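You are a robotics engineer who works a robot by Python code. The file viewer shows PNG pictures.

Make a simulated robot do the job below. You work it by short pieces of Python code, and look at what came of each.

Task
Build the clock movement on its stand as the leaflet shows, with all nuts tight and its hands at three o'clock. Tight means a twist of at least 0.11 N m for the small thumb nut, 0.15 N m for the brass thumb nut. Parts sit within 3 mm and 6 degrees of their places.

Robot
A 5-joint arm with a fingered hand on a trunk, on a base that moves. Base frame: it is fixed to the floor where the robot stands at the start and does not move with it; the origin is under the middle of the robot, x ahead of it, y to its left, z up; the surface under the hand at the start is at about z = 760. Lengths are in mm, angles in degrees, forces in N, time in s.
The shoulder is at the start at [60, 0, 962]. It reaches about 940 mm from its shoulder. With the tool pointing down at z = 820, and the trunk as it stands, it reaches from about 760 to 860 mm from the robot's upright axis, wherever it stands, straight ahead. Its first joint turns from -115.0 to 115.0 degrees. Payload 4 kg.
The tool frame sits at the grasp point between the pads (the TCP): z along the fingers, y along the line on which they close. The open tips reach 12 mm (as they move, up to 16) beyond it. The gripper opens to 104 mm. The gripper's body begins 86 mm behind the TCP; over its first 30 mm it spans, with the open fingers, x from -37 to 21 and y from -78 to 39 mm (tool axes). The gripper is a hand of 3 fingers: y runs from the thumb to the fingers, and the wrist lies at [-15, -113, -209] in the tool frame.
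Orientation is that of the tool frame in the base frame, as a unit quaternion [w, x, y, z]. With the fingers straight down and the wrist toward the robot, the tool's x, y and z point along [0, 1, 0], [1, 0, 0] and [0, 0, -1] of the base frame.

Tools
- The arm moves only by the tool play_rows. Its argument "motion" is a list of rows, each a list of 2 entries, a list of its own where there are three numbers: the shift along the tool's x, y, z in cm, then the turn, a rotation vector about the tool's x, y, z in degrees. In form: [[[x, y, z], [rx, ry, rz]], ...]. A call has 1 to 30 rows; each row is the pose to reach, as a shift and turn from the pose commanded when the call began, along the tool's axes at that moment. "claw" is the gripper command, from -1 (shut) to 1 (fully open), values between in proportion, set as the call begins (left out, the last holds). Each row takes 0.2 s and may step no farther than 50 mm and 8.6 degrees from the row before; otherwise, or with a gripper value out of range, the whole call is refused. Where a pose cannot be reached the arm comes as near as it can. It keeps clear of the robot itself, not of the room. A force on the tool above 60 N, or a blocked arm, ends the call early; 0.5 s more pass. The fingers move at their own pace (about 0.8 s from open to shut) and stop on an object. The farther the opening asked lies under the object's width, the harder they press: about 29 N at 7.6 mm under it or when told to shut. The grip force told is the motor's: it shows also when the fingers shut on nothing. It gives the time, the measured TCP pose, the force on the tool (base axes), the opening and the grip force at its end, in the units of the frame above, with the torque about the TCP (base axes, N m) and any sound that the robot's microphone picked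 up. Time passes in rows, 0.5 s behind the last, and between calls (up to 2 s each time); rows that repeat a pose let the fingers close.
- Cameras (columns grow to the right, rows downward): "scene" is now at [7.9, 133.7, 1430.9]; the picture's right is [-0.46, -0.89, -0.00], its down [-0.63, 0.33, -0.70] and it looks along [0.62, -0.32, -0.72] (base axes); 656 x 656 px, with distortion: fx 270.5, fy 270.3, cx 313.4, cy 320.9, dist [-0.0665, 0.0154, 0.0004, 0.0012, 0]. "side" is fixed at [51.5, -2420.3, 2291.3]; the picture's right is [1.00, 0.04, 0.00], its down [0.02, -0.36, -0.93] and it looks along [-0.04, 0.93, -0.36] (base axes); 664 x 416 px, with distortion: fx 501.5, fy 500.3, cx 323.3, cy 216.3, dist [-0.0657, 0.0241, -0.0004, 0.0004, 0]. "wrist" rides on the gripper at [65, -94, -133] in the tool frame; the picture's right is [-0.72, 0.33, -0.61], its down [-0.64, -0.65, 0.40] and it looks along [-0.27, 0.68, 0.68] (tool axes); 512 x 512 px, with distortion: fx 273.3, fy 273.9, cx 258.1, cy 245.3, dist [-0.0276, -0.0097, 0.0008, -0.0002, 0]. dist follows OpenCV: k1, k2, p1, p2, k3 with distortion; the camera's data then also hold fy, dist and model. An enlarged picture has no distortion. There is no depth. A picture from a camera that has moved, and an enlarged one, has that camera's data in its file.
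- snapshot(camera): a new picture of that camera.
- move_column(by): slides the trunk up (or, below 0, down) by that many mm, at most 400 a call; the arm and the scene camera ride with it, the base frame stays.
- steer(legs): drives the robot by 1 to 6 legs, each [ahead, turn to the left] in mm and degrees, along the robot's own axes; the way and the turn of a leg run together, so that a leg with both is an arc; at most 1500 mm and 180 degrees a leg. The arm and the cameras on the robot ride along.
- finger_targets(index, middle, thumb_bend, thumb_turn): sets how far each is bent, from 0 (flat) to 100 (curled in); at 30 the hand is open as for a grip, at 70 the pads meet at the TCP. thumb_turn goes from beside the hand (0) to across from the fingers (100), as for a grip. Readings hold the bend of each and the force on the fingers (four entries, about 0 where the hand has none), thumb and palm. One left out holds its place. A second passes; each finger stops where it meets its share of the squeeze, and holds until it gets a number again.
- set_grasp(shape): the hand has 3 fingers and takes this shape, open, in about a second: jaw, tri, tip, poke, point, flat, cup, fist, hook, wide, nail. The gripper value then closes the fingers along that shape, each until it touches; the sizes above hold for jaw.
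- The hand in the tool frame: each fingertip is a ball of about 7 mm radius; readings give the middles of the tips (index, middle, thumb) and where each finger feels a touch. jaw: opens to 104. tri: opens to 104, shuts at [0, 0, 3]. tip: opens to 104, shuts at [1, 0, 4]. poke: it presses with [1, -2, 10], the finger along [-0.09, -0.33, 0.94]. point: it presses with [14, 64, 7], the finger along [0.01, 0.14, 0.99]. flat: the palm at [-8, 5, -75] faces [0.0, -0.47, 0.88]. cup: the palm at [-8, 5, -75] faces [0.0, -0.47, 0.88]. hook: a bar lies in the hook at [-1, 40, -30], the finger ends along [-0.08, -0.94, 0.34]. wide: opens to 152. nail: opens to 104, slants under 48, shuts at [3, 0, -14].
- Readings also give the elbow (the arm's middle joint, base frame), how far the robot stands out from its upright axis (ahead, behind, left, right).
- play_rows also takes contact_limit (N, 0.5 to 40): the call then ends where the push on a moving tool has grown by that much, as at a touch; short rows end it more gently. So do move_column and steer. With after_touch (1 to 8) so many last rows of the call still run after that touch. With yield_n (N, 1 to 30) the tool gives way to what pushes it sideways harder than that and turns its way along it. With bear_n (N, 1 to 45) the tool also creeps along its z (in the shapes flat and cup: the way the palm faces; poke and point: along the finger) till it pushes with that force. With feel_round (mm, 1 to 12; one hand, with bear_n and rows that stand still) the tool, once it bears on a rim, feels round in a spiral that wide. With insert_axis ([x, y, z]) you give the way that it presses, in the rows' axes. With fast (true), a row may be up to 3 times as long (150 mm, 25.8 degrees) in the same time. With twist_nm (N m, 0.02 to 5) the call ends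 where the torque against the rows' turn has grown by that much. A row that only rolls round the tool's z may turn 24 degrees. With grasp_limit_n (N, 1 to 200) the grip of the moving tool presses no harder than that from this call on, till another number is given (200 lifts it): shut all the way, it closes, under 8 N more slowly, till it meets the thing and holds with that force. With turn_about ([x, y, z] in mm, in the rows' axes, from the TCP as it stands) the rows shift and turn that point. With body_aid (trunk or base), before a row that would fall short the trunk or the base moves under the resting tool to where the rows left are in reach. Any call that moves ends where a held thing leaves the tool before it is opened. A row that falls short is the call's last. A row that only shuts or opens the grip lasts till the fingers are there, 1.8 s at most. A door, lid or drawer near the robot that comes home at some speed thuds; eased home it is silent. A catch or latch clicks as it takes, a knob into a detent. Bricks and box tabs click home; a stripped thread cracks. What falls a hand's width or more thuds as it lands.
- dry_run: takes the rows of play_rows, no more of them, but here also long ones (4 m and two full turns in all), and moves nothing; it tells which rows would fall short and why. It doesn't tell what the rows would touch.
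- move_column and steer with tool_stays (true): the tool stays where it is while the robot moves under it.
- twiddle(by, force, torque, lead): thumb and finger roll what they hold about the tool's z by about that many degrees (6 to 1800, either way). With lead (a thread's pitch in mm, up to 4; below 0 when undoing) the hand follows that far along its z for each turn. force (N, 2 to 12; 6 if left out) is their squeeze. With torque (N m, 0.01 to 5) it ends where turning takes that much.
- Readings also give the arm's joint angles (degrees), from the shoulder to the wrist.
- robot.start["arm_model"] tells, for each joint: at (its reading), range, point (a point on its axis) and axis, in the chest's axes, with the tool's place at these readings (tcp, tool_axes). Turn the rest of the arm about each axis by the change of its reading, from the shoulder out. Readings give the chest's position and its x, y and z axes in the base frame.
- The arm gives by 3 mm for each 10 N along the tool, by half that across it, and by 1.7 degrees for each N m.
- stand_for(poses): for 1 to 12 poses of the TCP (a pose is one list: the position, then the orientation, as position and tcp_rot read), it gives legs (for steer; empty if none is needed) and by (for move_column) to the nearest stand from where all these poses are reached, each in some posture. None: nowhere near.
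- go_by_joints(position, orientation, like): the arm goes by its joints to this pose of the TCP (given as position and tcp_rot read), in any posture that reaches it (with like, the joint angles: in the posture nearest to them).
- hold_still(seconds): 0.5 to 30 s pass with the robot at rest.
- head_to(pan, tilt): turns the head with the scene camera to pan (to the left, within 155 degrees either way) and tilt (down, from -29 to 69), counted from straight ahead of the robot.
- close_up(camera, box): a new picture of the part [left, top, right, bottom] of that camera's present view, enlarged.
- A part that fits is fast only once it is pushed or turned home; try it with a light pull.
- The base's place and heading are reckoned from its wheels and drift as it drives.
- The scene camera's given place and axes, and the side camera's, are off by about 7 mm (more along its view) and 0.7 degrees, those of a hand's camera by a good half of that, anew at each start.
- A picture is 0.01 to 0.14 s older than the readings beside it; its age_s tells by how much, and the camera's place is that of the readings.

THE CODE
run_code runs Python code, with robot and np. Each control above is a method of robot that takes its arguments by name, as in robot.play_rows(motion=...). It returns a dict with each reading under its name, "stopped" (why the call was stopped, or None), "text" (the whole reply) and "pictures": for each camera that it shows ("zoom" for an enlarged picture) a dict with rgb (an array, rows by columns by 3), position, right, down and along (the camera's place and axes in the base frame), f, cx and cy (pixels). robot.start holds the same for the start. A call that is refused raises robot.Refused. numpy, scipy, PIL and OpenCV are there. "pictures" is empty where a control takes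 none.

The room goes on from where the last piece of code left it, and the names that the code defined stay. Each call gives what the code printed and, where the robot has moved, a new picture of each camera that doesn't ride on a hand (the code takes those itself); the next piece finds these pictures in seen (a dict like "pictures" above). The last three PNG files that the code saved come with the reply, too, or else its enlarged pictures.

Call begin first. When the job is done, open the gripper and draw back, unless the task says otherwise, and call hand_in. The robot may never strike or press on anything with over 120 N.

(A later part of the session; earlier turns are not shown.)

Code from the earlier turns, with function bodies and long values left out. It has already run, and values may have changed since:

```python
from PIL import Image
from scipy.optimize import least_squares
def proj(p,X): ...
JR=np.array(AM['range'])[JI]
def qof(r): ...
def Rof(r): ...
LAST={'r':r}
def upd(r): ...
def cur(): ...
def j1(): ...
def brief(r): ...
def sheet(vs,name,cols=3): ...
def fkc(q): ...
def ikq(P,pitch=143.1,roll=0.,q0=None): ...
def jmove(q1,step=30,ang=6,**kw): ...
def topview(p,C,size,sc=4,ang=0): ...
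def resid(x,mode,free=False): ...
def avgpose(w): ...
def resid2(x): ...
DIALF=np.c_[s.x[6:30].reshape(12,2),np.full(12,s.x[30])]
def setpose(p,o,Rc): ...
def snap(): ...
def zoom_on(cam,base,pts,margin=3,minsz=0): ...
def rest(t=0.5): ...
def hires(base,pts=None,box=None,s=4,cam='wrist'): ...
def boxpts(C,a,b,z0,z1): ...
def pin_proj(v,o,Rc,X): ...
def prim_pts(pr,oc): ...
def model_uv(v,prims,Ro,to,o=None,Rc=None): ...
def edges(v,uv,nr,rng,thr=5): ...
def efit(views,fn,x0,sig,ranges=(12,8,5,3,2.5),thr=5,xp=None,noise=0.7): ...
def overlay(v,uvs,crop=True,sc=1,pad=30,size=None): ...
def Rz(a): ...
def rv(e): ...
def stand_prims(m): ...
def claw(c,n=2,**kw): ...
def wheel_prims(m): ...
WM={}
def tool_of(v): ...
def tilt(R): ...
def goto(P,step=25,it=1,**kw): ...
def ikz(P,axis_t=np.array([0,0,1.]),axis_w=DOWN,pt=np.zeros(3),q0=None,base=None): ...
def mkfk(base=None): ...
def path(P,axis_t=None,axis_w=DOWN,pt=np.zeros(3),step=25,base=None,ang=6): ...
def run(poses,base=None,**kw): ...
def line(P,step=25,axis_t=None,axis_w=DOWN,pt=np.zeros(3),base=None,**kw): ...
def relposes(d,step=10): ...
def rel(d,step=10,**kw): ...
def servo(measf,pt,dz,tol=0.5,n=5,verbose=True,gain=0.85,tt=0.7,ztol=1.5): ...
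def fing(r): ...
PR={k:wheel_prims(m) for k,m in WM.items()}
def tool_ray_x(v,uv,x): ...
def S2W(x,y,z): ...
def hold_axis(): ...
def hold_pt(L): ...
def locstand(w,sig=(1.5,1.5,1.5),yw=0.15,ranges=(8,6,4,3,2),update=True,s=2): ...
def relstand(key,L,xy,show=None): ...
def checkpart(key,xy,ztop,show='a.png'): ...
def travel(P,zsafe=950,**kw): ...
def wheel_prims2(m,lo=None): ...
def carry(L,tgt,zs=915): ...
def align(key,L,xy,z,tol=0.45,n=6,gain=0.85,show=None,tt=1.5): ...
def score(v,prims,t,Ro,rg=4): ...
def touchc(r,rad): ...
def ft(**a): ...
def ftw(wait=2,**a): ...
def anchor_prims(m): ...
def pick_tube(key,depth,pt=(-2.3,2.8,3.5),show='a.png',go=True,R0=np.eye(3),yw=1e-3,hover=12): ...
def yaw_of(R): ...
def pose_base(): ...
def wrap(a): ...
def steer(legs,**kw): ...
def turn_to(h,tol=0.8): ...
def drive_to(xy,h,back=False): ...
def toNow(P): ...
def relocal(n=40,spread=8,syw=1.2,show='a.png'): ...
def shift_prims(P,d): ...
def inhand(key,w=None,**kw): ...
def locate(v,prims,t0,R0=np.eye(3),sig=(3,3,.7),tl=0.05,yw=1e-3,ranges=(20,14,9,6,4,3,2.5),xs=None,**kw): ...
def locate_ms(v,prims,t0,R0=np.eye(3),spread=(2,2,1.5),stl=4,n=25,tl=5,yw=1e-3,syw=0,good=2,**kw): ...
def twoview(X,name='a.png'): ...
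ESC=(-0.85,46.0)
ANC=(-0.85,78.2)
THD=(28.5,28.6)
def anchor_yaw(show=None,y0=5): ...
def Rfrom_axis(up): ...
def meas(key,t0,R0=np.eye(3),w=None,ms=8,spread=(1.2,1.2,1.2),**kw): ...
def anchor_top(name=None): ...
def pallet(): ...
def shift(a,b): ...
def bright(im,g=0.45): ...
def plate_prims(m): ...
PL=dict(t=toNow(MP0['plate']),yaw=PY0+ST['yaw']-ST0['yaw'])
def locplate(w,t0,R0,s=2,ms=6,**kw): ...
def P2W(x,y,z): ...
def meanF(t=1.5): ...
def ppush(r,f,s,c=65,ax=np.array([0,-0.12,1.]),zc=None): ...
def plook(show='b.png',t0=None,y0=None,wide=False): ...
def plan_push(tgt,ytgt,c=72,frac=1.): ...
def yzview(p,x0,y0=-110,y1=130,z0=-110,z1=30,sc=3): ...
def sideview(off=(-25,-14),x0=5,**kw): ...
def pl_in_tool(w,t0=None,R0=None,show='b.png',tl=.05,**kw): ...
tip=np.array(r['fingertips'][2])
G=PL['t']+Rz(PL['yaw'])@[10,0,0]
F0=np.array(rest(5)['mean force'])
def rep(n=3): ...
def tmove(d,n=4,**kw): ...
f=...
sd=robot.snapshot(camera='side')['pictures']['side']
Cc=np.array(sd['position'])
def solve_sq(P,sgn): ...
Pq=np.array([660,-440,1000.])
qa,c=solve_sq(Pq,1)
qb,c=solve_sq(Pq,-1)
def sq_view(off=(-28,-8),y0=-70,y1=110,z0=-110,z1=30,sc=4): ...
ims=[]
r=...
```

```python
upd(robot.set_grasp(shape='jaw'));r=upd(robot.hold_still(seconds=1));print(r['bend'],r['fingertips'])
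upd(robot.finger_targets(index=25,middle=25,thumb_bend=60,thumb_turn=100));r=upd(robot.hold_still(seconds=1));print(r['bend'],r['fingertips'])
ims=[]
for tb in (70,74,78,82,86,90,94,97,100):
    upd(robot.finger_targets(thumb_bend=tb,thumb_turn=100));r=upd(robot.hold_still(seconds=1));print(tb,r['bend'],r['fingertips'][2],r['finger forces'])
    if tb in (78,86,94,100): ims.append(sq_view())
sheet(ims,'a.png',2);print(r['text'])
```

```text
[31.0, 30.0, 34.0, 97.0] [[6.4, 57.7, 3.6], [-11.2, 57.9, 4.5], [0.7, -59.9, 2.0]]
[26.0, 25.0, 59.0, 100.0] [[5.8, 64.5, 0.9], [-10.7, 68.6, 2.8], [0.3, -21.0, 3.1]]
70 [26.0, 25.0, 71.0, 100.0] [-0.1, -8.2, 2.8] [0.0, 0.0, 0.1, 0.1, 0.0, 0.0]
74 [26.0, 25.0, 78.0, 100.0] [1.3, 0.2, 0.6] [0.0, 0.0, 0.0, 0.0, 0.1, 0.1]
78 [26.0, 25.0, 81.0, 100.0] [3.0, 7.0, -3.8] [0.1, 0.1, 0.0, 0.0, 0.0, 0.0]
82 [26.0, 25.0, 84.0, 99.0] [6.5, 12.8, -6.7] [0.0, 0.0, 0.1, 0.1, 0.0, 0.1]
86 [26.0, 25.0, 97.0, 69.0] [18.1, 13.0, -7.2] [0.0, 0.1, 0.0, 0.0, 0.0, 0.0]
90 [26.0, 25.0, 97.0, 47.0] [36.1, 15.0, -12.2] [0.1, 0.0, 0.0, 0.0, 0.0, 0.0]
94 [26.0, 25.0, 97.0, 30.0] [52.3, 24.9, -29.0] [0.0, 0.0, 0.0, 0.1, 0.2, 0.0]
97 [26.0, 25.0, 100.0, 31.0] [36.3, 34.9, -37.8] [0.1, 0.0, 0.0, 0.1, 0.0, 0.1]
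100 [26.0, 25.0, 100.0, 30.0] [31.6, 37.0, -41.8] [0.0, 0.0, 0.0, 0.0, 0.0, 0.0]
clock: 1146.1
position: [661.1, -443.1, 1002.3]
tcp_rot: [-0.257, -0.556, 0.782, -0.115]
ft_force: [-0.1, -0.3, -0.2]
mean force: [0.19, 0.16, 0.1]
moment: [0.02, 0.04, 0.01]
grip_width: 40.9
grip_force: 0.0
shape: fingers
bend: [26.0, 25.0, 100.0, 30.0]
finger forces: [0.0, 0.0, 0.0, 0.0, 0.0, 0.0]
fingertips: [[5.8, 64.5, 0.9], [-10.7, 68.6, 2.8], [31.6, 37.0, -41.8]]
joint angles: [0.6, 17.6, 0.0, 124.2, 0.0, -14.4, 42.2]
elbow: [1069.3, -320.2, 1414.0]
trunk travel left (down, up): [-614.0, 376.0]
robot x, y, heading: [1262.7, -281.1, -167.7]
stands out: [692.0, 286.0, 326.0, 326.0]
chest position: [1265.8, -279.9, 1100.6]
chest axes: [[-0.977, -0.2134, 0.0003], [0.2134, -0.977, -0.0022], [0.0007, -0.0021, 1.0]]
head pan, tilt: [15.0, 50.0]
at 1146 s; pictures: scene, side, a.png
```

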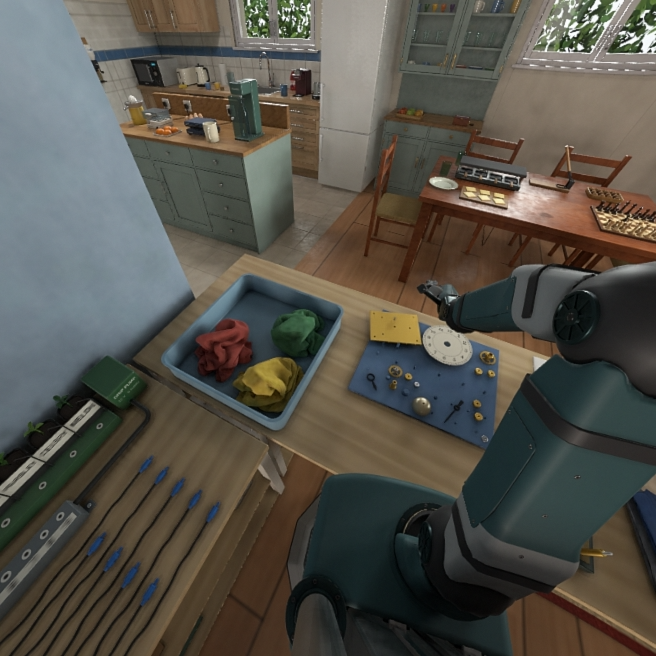

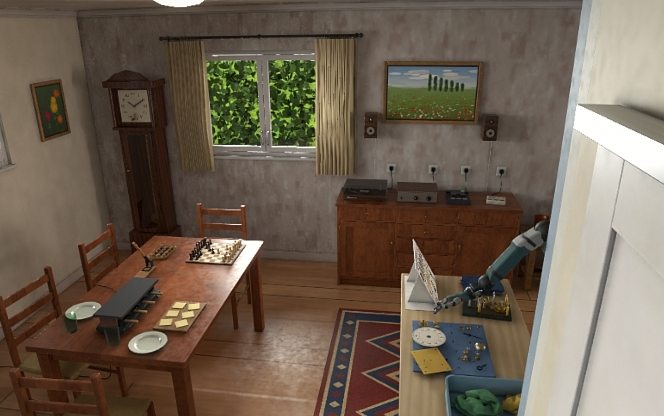

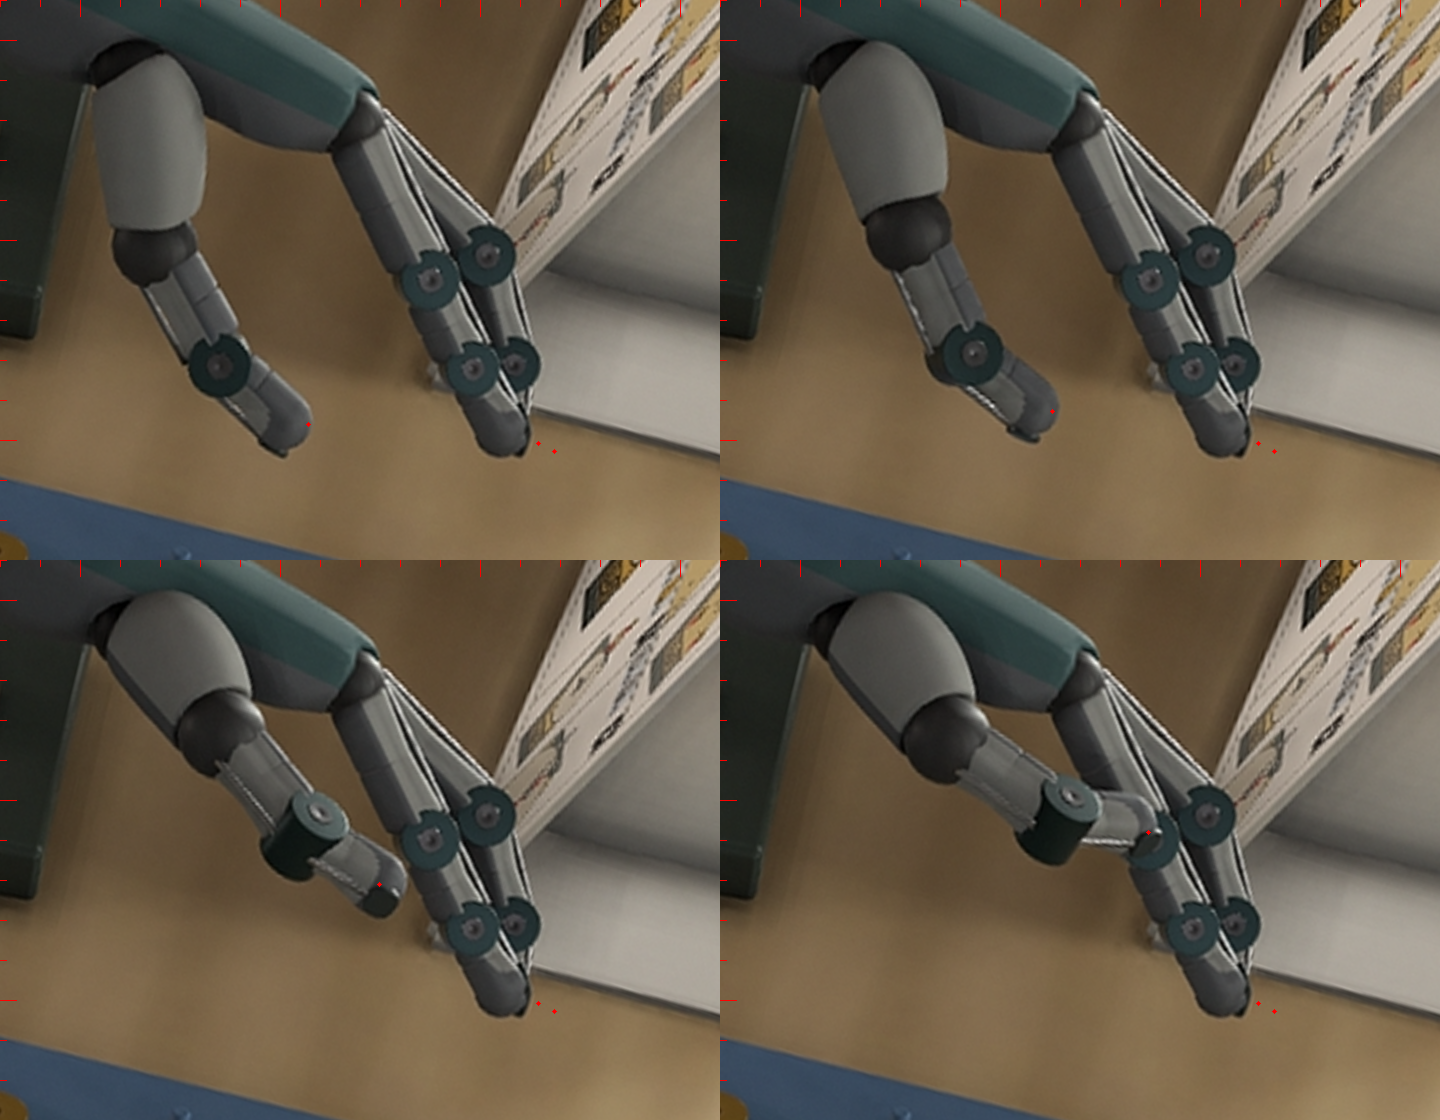

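```python
ims=[]
for tb in (88,92,96,100):
    upd(robot.set_grasp(shape='jaw'))
    upd(robot.finger_targets(index=18,middle=18,thumb_bend=70,thumb_turn=100));r=upd(robot.hold_still(seconds=.5))
    upd(robot.finger_targets(thumb_bend=tb,thumb_turn=100));r=upd(robot.hold_still(seconds=1));print(tb,r['bend'],r['fingertips'])
    b={88:40,92:32,96:25,100:20}[tb]
    upd(robot.finger_targets(index=b,middle=b));r=upd(robot.hold_still(seconds=1));print('   ',r['bend'],r['fingertips'],r['finger forces'])
    ims.append(sq_view())
sheet(ims,'a.png',2)
print(WM['barrel'] if 'barrel' in WM else WM.keys(), THD, ESC, ANC)
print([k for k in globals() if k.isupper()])
for roll in (170.5,-170.5):
    q=ikq(np.array([610,-437,850.]),pitch=112,roll=roll);p,R=fkc(q);print(q,R.round(3),np.degrees(np.arctan2(R[1,2],R[0,2])))
```

```text
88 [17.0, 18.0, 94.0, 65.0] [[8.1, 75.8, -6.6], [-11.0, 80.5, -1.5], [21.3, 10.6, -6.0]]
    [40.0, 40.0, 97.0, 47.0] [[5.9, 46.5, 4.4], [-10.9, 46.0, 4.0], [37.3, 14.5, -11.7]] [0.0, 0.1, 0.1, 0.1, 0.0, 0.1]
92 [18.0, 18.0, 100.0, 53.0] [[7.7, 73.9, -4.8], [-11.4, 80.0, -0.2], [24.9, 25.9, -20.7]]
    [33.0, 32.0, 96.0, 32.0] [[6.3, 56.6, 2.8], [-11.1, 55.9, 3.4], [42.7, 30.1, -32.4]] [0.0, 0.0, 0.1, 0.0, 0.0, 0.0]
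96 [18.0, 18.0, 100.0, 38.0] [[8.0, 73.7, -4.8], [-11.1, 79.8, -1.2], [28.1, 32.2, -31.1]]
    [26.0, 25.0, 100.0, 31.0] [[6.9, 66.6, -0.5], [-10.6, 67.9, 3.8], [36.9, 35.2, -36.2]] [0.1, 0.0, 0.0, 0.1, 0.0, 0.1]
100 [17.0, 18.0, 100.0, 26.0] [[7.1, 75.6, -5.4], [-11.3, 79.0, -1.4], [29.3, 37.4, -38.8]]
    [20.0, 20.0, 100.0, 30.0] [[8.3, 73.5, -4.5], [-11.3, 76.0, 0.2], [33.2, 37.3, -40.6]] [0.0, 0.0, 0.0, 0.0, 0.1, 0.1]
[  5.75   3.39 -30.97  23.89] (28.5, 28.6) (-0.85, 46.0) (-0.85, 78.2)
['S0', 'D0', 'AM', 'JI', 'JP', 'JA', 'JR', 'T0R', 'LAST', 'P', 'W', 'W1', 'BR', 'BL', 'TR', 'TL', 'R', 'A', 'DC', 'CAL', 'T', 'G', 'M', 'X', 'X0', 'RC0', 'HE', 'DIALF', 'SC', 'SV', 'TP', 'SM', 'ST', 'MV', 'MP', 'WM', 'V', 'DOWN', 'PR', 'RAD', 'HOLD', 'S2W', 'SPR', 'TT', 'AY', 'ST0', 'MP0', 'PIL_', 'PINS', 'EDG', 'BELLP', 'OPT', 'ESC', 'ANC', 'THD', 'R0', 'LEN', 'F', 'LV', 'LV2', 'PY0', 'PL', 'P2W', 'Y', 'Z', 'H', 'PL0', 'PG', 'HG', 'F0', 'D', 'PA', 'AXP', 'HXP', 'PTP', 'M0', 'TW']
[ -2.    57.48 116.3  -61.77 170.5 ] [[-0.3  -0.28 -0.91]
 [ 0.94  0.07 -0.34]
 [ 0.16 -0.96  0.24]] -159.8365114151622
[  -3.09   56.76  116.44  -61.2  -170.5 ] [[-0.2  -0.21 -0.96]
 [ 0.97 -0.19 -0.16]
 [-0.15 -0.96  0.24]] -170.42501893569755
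at 1174 s; pictures: scene, side, a.png
```

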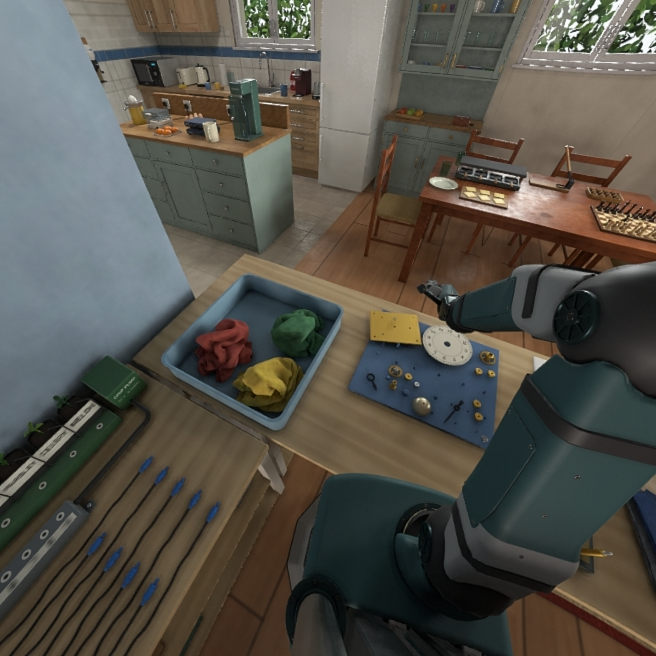

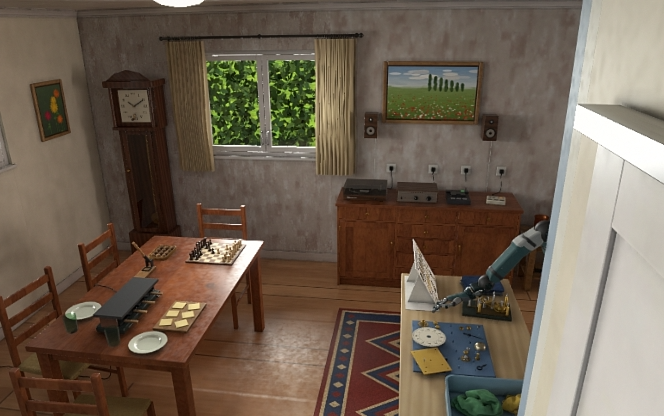

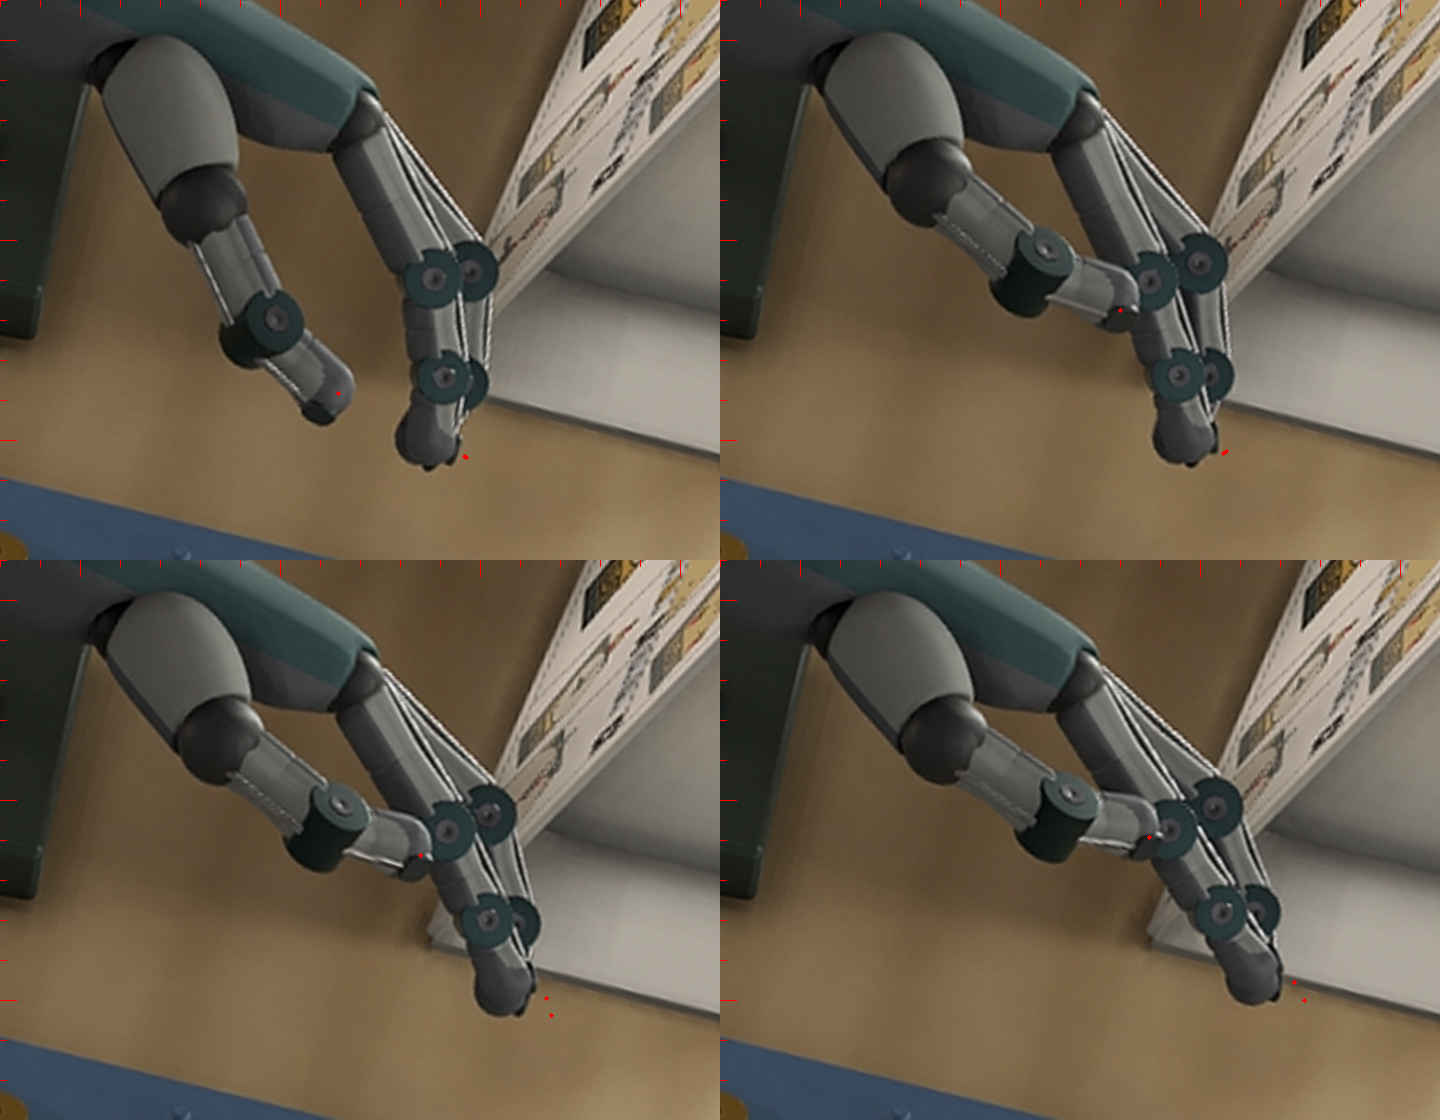

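```python
upd(robot.set_grasp(shape='poke'))
jmove(ikq(np.array([660,-450,950.])))
w=plook(wide=True,show=None)
def P1(s): 
    o=ppush((58,-90),(0.25,1),s,c=75);return plook(t0=o[0],y0=o[1],wide=True)
def P2(s): 
    o=ppush((-58,90),(-0.25,-1),s,c=75,ax=np.array([0,-0.25,1.]));return plook(t0=o[0],y0=o[1],wide=True)
w=P1(36);w=P2(50);Image.fromarray(w['rgb']).resize((1024,1024),Image.LANCZOS).save('c.png')
```

```text
plate [ 590.24 -496.65  785.06] 20.203653950337333 0.92 0.1 0.89
t 1184.6 pos [687.3, -529.1, 785.8] F [1.2, -1.4, -0.3] M [-0.01, 0.0, 0.01] w 0.1 gf 0.0 q [-10.6  47.9 112.6 -24.7   0.2] stop None
pred [ 587.11 -482.02] 32.351656336294724
plate [ 585.86 -484.64  786.5 ] 33.56216638887198 0.85 0.17 0.83
t 1195.2 pos [485.5, -483.9, 786.2] F [-2.0, 1.5, 0.7] M [-0.01, -0.02, 0.0] w 0.1 gf 0.1 q [ -1.4  65.9  73.5 -10.6   0.1] stop None
pred [ 595.54 -503.  ] 50.43439192492408
plate [ 595.19 -500.81  785.95] 52.281753687259254 0.94 0.14 0.9
at 1199 s; pictures: scene, side, b.png, c.png
```

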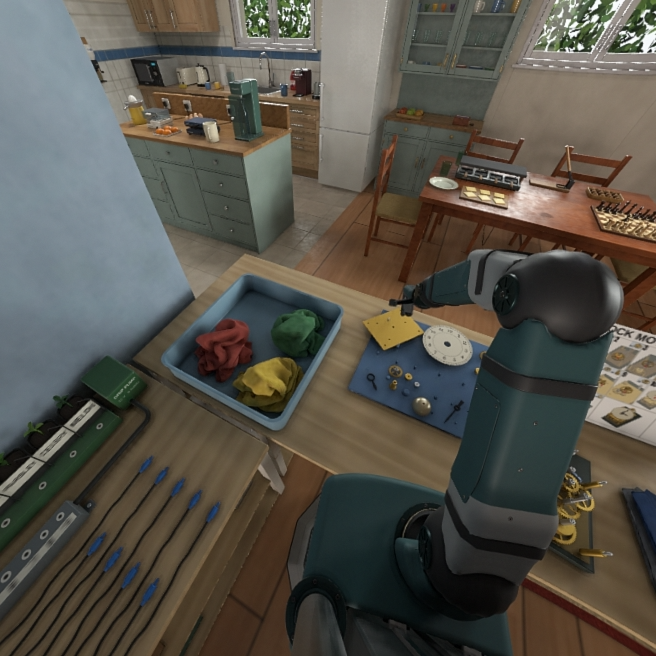

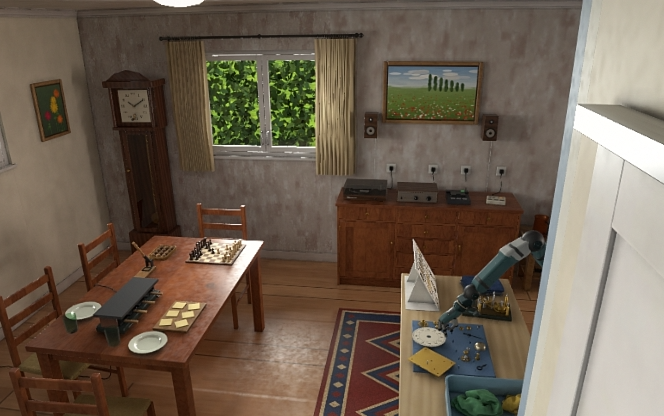

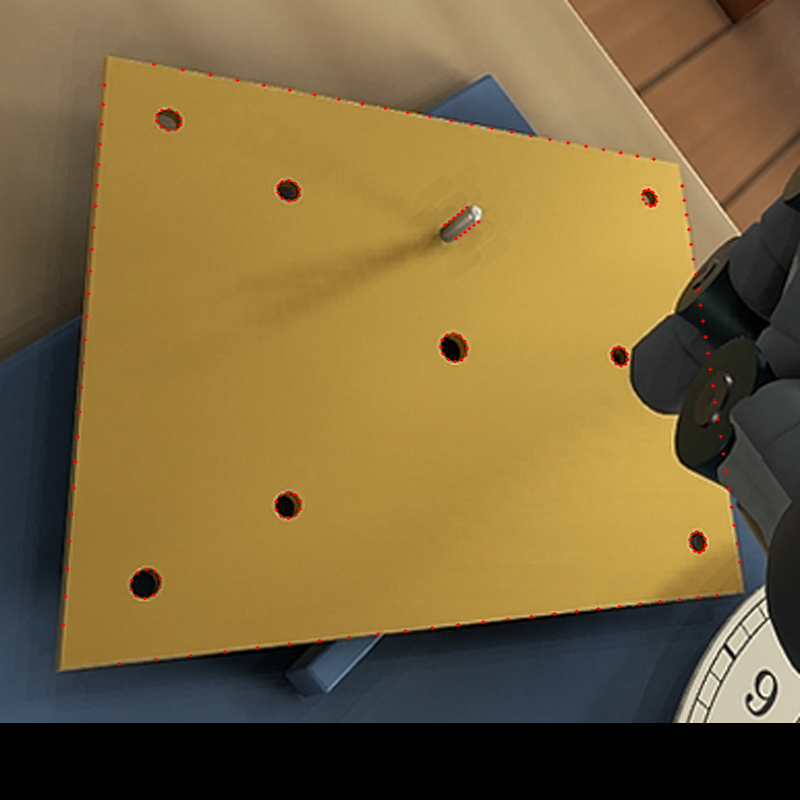

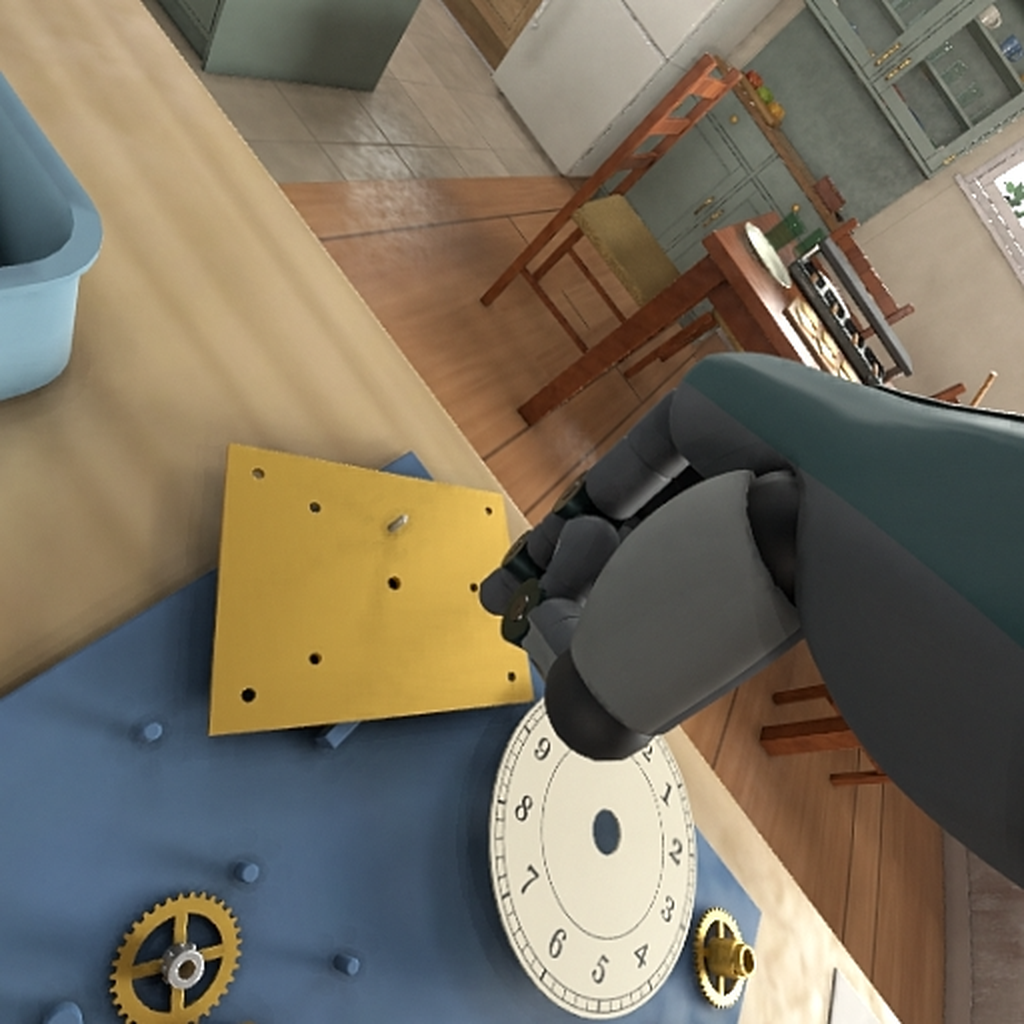

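```python
o=ppush((45,-90),(0.35,1),48,c=75);w=plook(t0=o[0],y0=o[1],wide=True,show=None)
print(np.array(DIALF).shape if not isinstance(DIALF,dict) else DIALF)
PR['dial']=[('circ',0,0,0,12,24),('circ',0,0,0,85,90),('circ',0,0,0,51,60)]
def dlook(t0,show='b.png'):
    d=t0[:2]-j1()[:2];d/=np.linalg.norm(d);n=np.array([d[1],-d[0]])
    line([*(t0[:2]-70*d+25*n),945]);w=snap()
    v=hires(w,[t0+[a,b,0] for a in(-88,88) for b in(-88,88)],s=2)
    t,Ro,info=locate_ms(v,PR['dial'][:2],t0,np.eye(3),n=12,spread=(3,3,.5),stl=0,tl=.05,sig=(6,6,2),ranges=(14,9,5,3,2),good=.7);print('dial',t,info['inl'],info['med'],info['score'])
    if show: Image.fromarray(overlay(v,info['uv'],size=800)).save(show)
    return t,v
DL={};DL['t'],v=dlook(np.array([587,-306.7,792.5]))
im,fn=topview(v,DL['t'],190,sc=5);Image.fromarray(im).save('c.png')
```

```text
t 1205.5 pos [687.3, -476.4, 785.2] F [1.0, -0.1, -1.1] M [0.0, 0.0, 0.0] w 0.1 gf 0.1 q [ -5.5  46.6 116.2 -26.5   0. ] stop None
pred [ 581.03 -484.52] 68.64736129581689
plate [ 577.77 -484.44  785.36] 67.11187072396986 0.91 0.11 0.86
(12, 3)
dial [ 587.12 -308.22  792.12] 1.0 0.1 0.96
at 1211 s; pictures: scene, side, b.png, c.png
```

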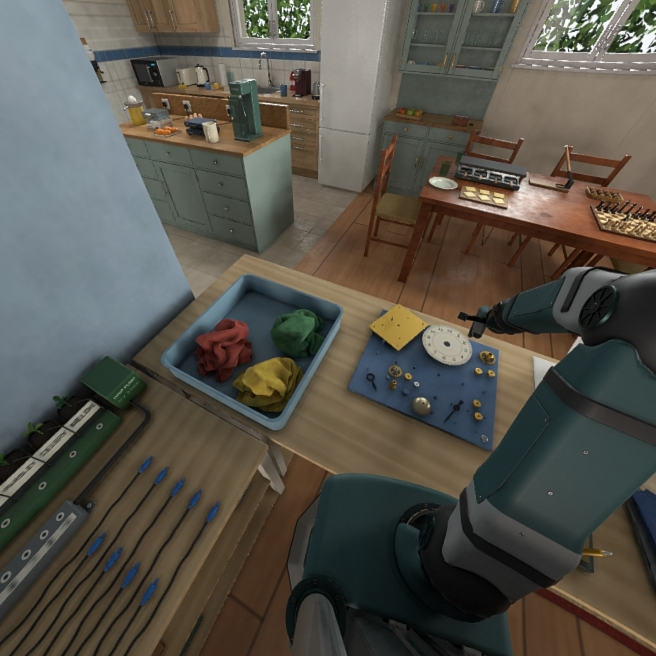

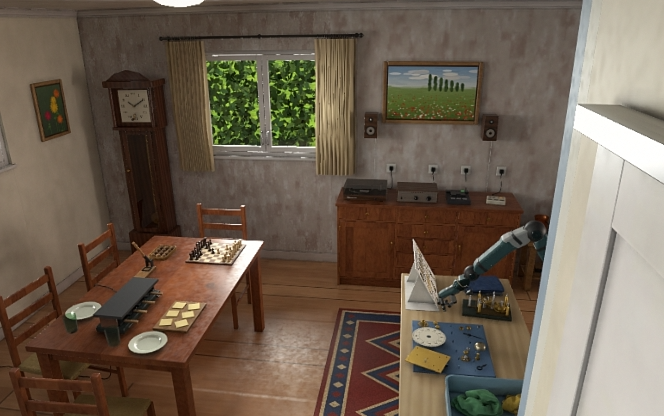

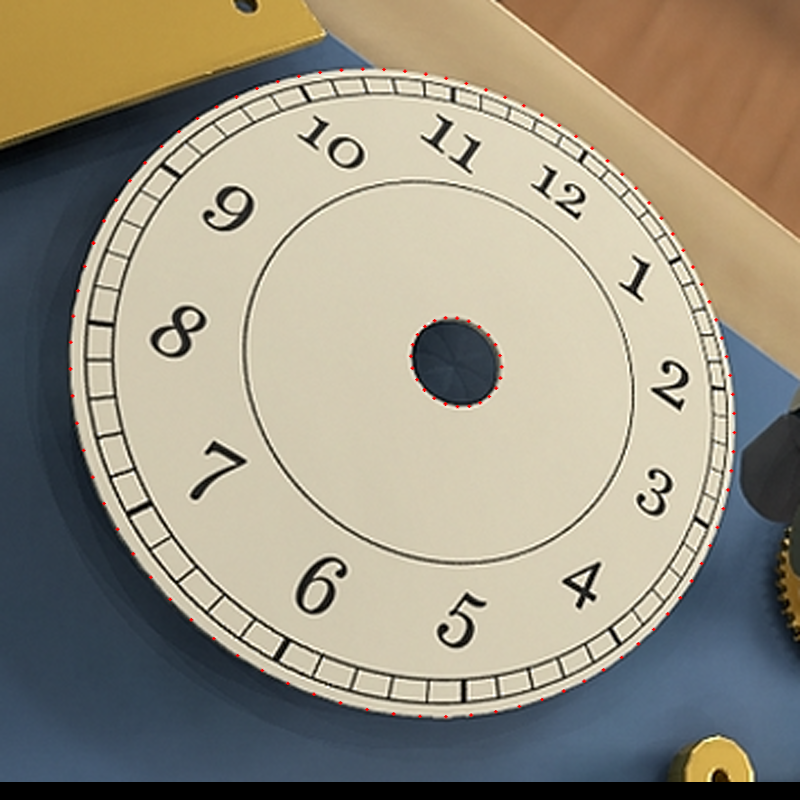

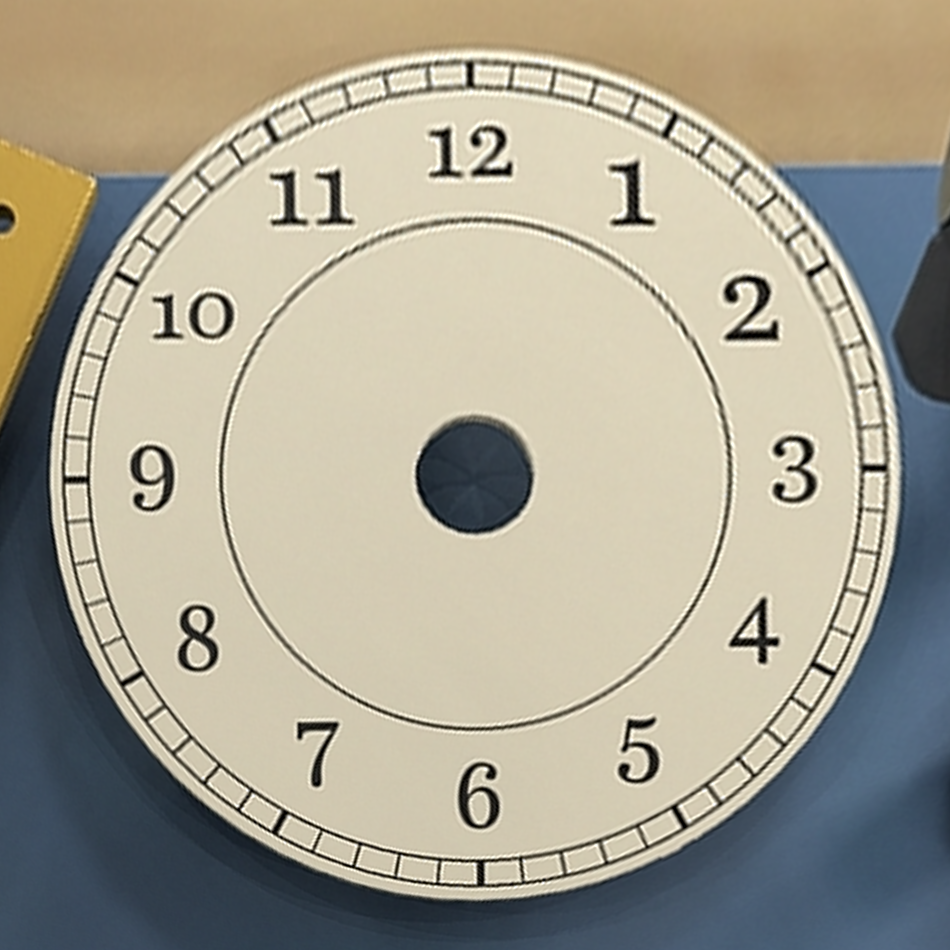

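```python
tip=np.array([2,1,3.]);ax=np.array([0,-0.25,1.]);ax/=np.linalg.norm(ax)
c=DL['t'].copy()
line(c+[0,0,45],axis_t=ax,pt=tip);F0=np.array(rest(4)['mean force'])
r=line(c+[0,0,-2],axis_t=ax,pt=tip,step=5,contact_limit=2);brief(r)
if not r['stopped']:
    r=line(c+[2,12,-2],axis_t=ax,pt=tip,step=3,contact_limit=8);print(np.array(r['ft_force'])-F0,r['stopped'])
    r=line(c+[3,23,-2],axis_t=ax,pt=tip,step=3,contact_limit=8);print(np.array(r['ft_force'])-F0,r['stopped'])
    line(c+[3,19,-1],axis_t=ax,pt=tip,step=3)
rel([0,0,50])
DL['t'],v=dlook(c+[2,17,0],show='a.png')
o=ppush((58,-90),(0.25,1),50,c=75);w=plook(t0=o[0],y0=o[1],wide=True)
```

```text
t 1218.7 pos [586.0, -304.7, 794.6] F [-0.5, 0.9, 0.1] M [0.03, 0.02, 0.03] w 0.1 gf 0.0 q [ 12.6  51.5 106.1 -28.6  -0.1] stop None
[-0.23  0.03  0.14] None
[ 0.77 -0.97  0.04] None
dial [ 589.68 -289.66  792.11] 1.0 0.08 0.96
t 1232.2 pos [660.9, -424.4, 786.0] F [-0.4, 0.3, -0.6] M [0.0, 0.02, 0.01] w 0.1 gf 0.1 q [  0.3  47.1 114.2 -25.   -0.3] stop None
pred [ 559.57 -474.49] 83.98409626002196
plate [ 557.21 -478.31  785.51] 86.81451118632849 0.9 0.09 0.88
at 1235 s; pictures: scene, side, a.png, b.png
```

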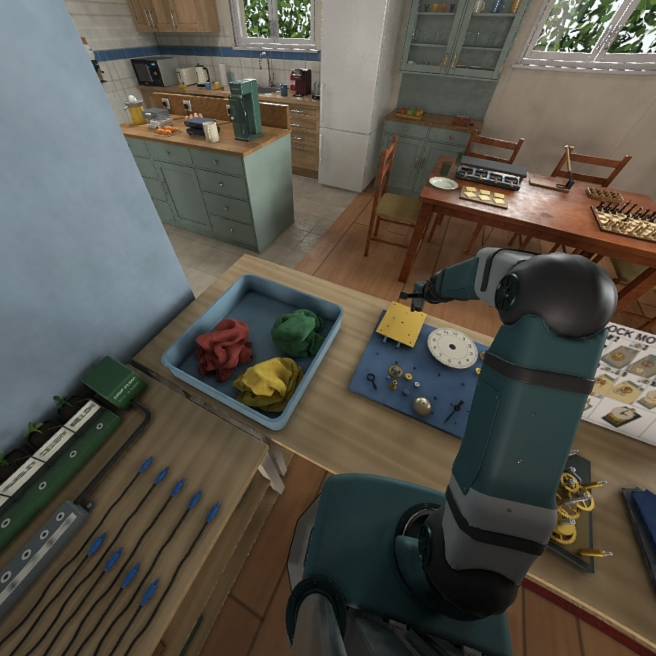

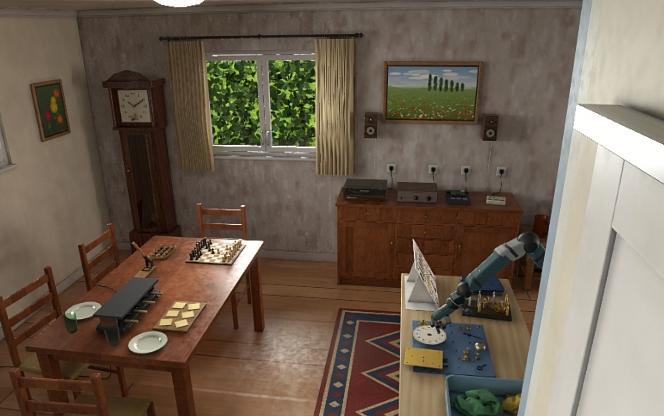

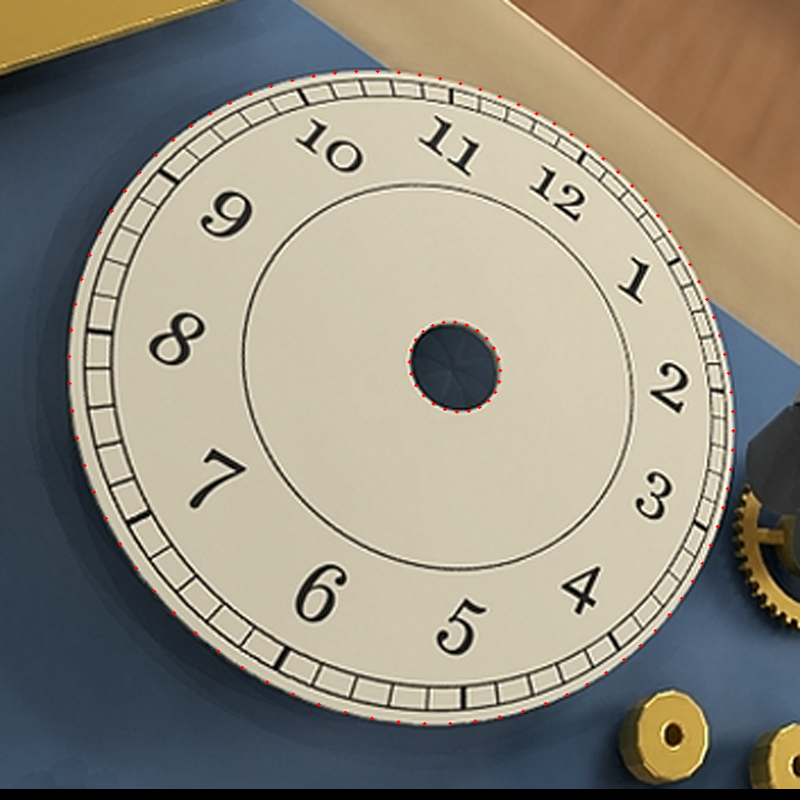

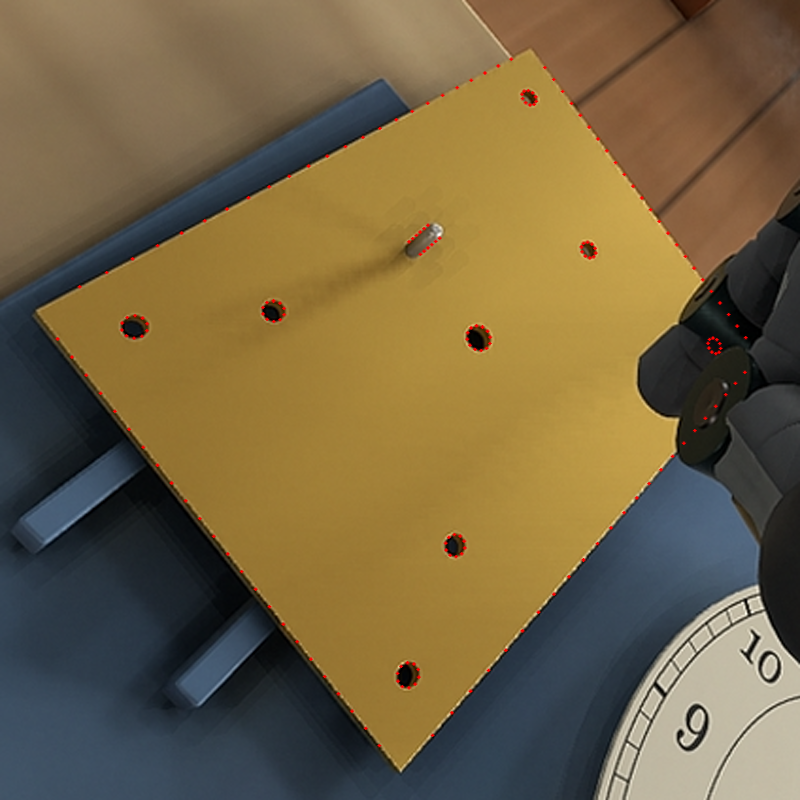

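```python
v=hires(w,[[a,b,781] for a in(630,690) for b in(-530,-445)],s=4)
im,fnR=topview(v,[660,-488,PL['t'][2]-4],90,sc=8);Image.fromarray(im).save('a.png')
o=ppush((61,-90),(0.15,1),26,c=68);w=plook(t0=o[0],y0=o[1],wide=True)
```

```text
t 1240.9 pos [639.6, -405.5, 786.1] F [1.8, -0.3, 1.3] M [0.0, 0.01, 0.02] w 0.1 gf 0.1 q [  2.6  48.5 110.8 -23.3   0.5] stop None
pred [ 547.31 -477.04] 96.04775852852613
plate [ 550.23 -477.7   785.81] 95.82845008968705 0.91 0.1 0.88
at 1244 s; pictures: scene, side, a.png, b.png
```

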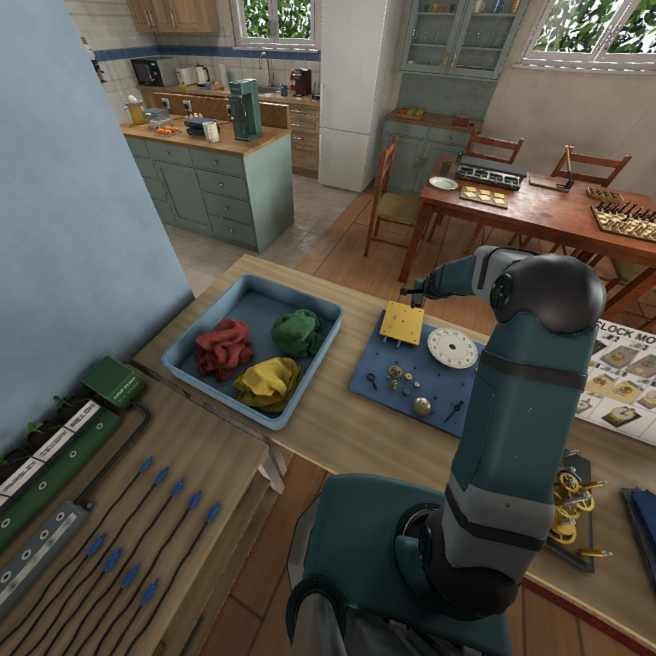

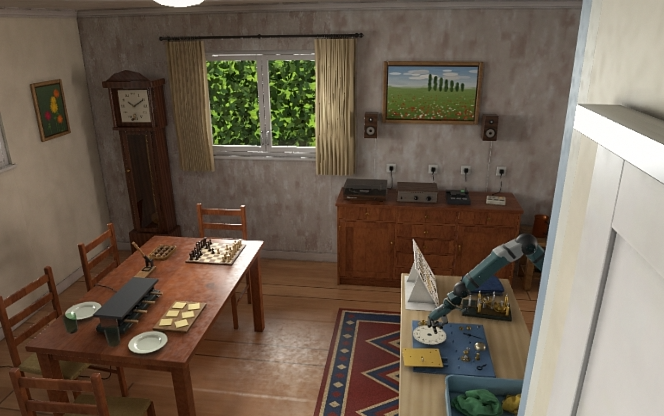

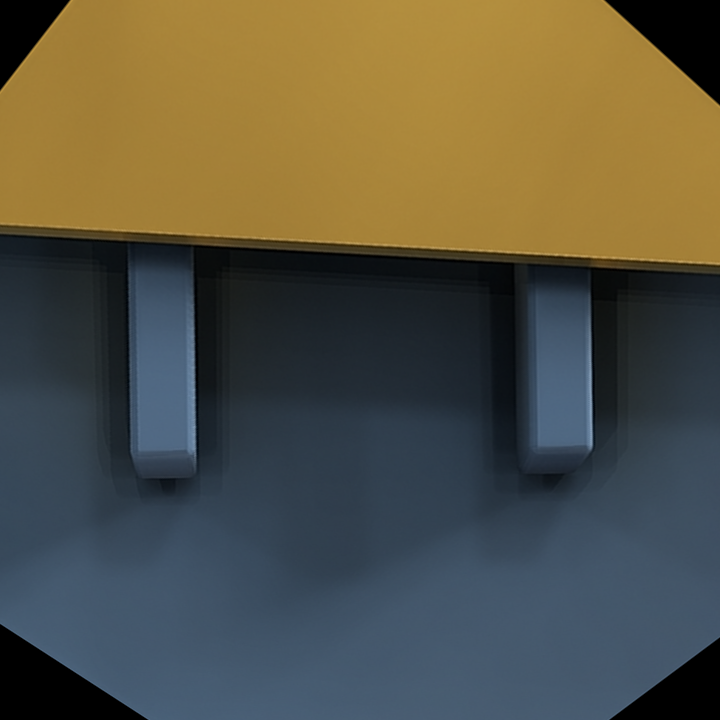

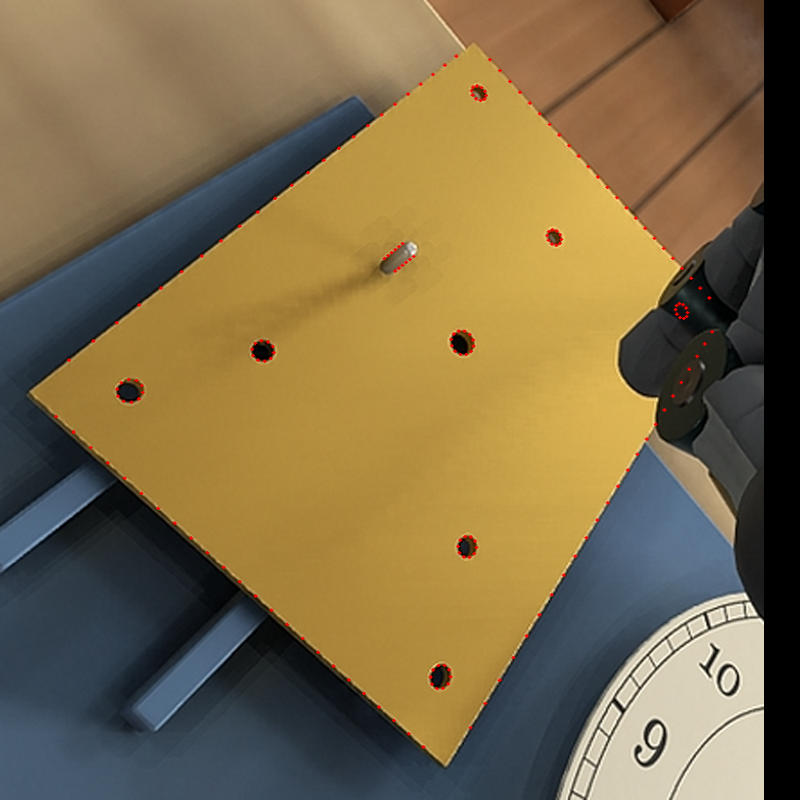

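```python
o=ppush((36,-90),(0.18,1),22,c=58);w=plook(t0=o[0],y0=o[1],wide=True)
```

```text
t 1249.2 pos [624.9, -417.8, 785.5] F [1.8, 1.5, 0.9] M [0.01, 0.01, 0.02] w 0.1 gf 0.1 q [  1.7  49.8 107.1 -20.4  -0.2] stop None
pred [ 540.58 -477.65] 104.45405537384978
plate [ 539.92 -479.56  786.12] 105.84763237365108 0.95 0.08 0.92
at 1252 s; pictures: scene, side, b.png
```

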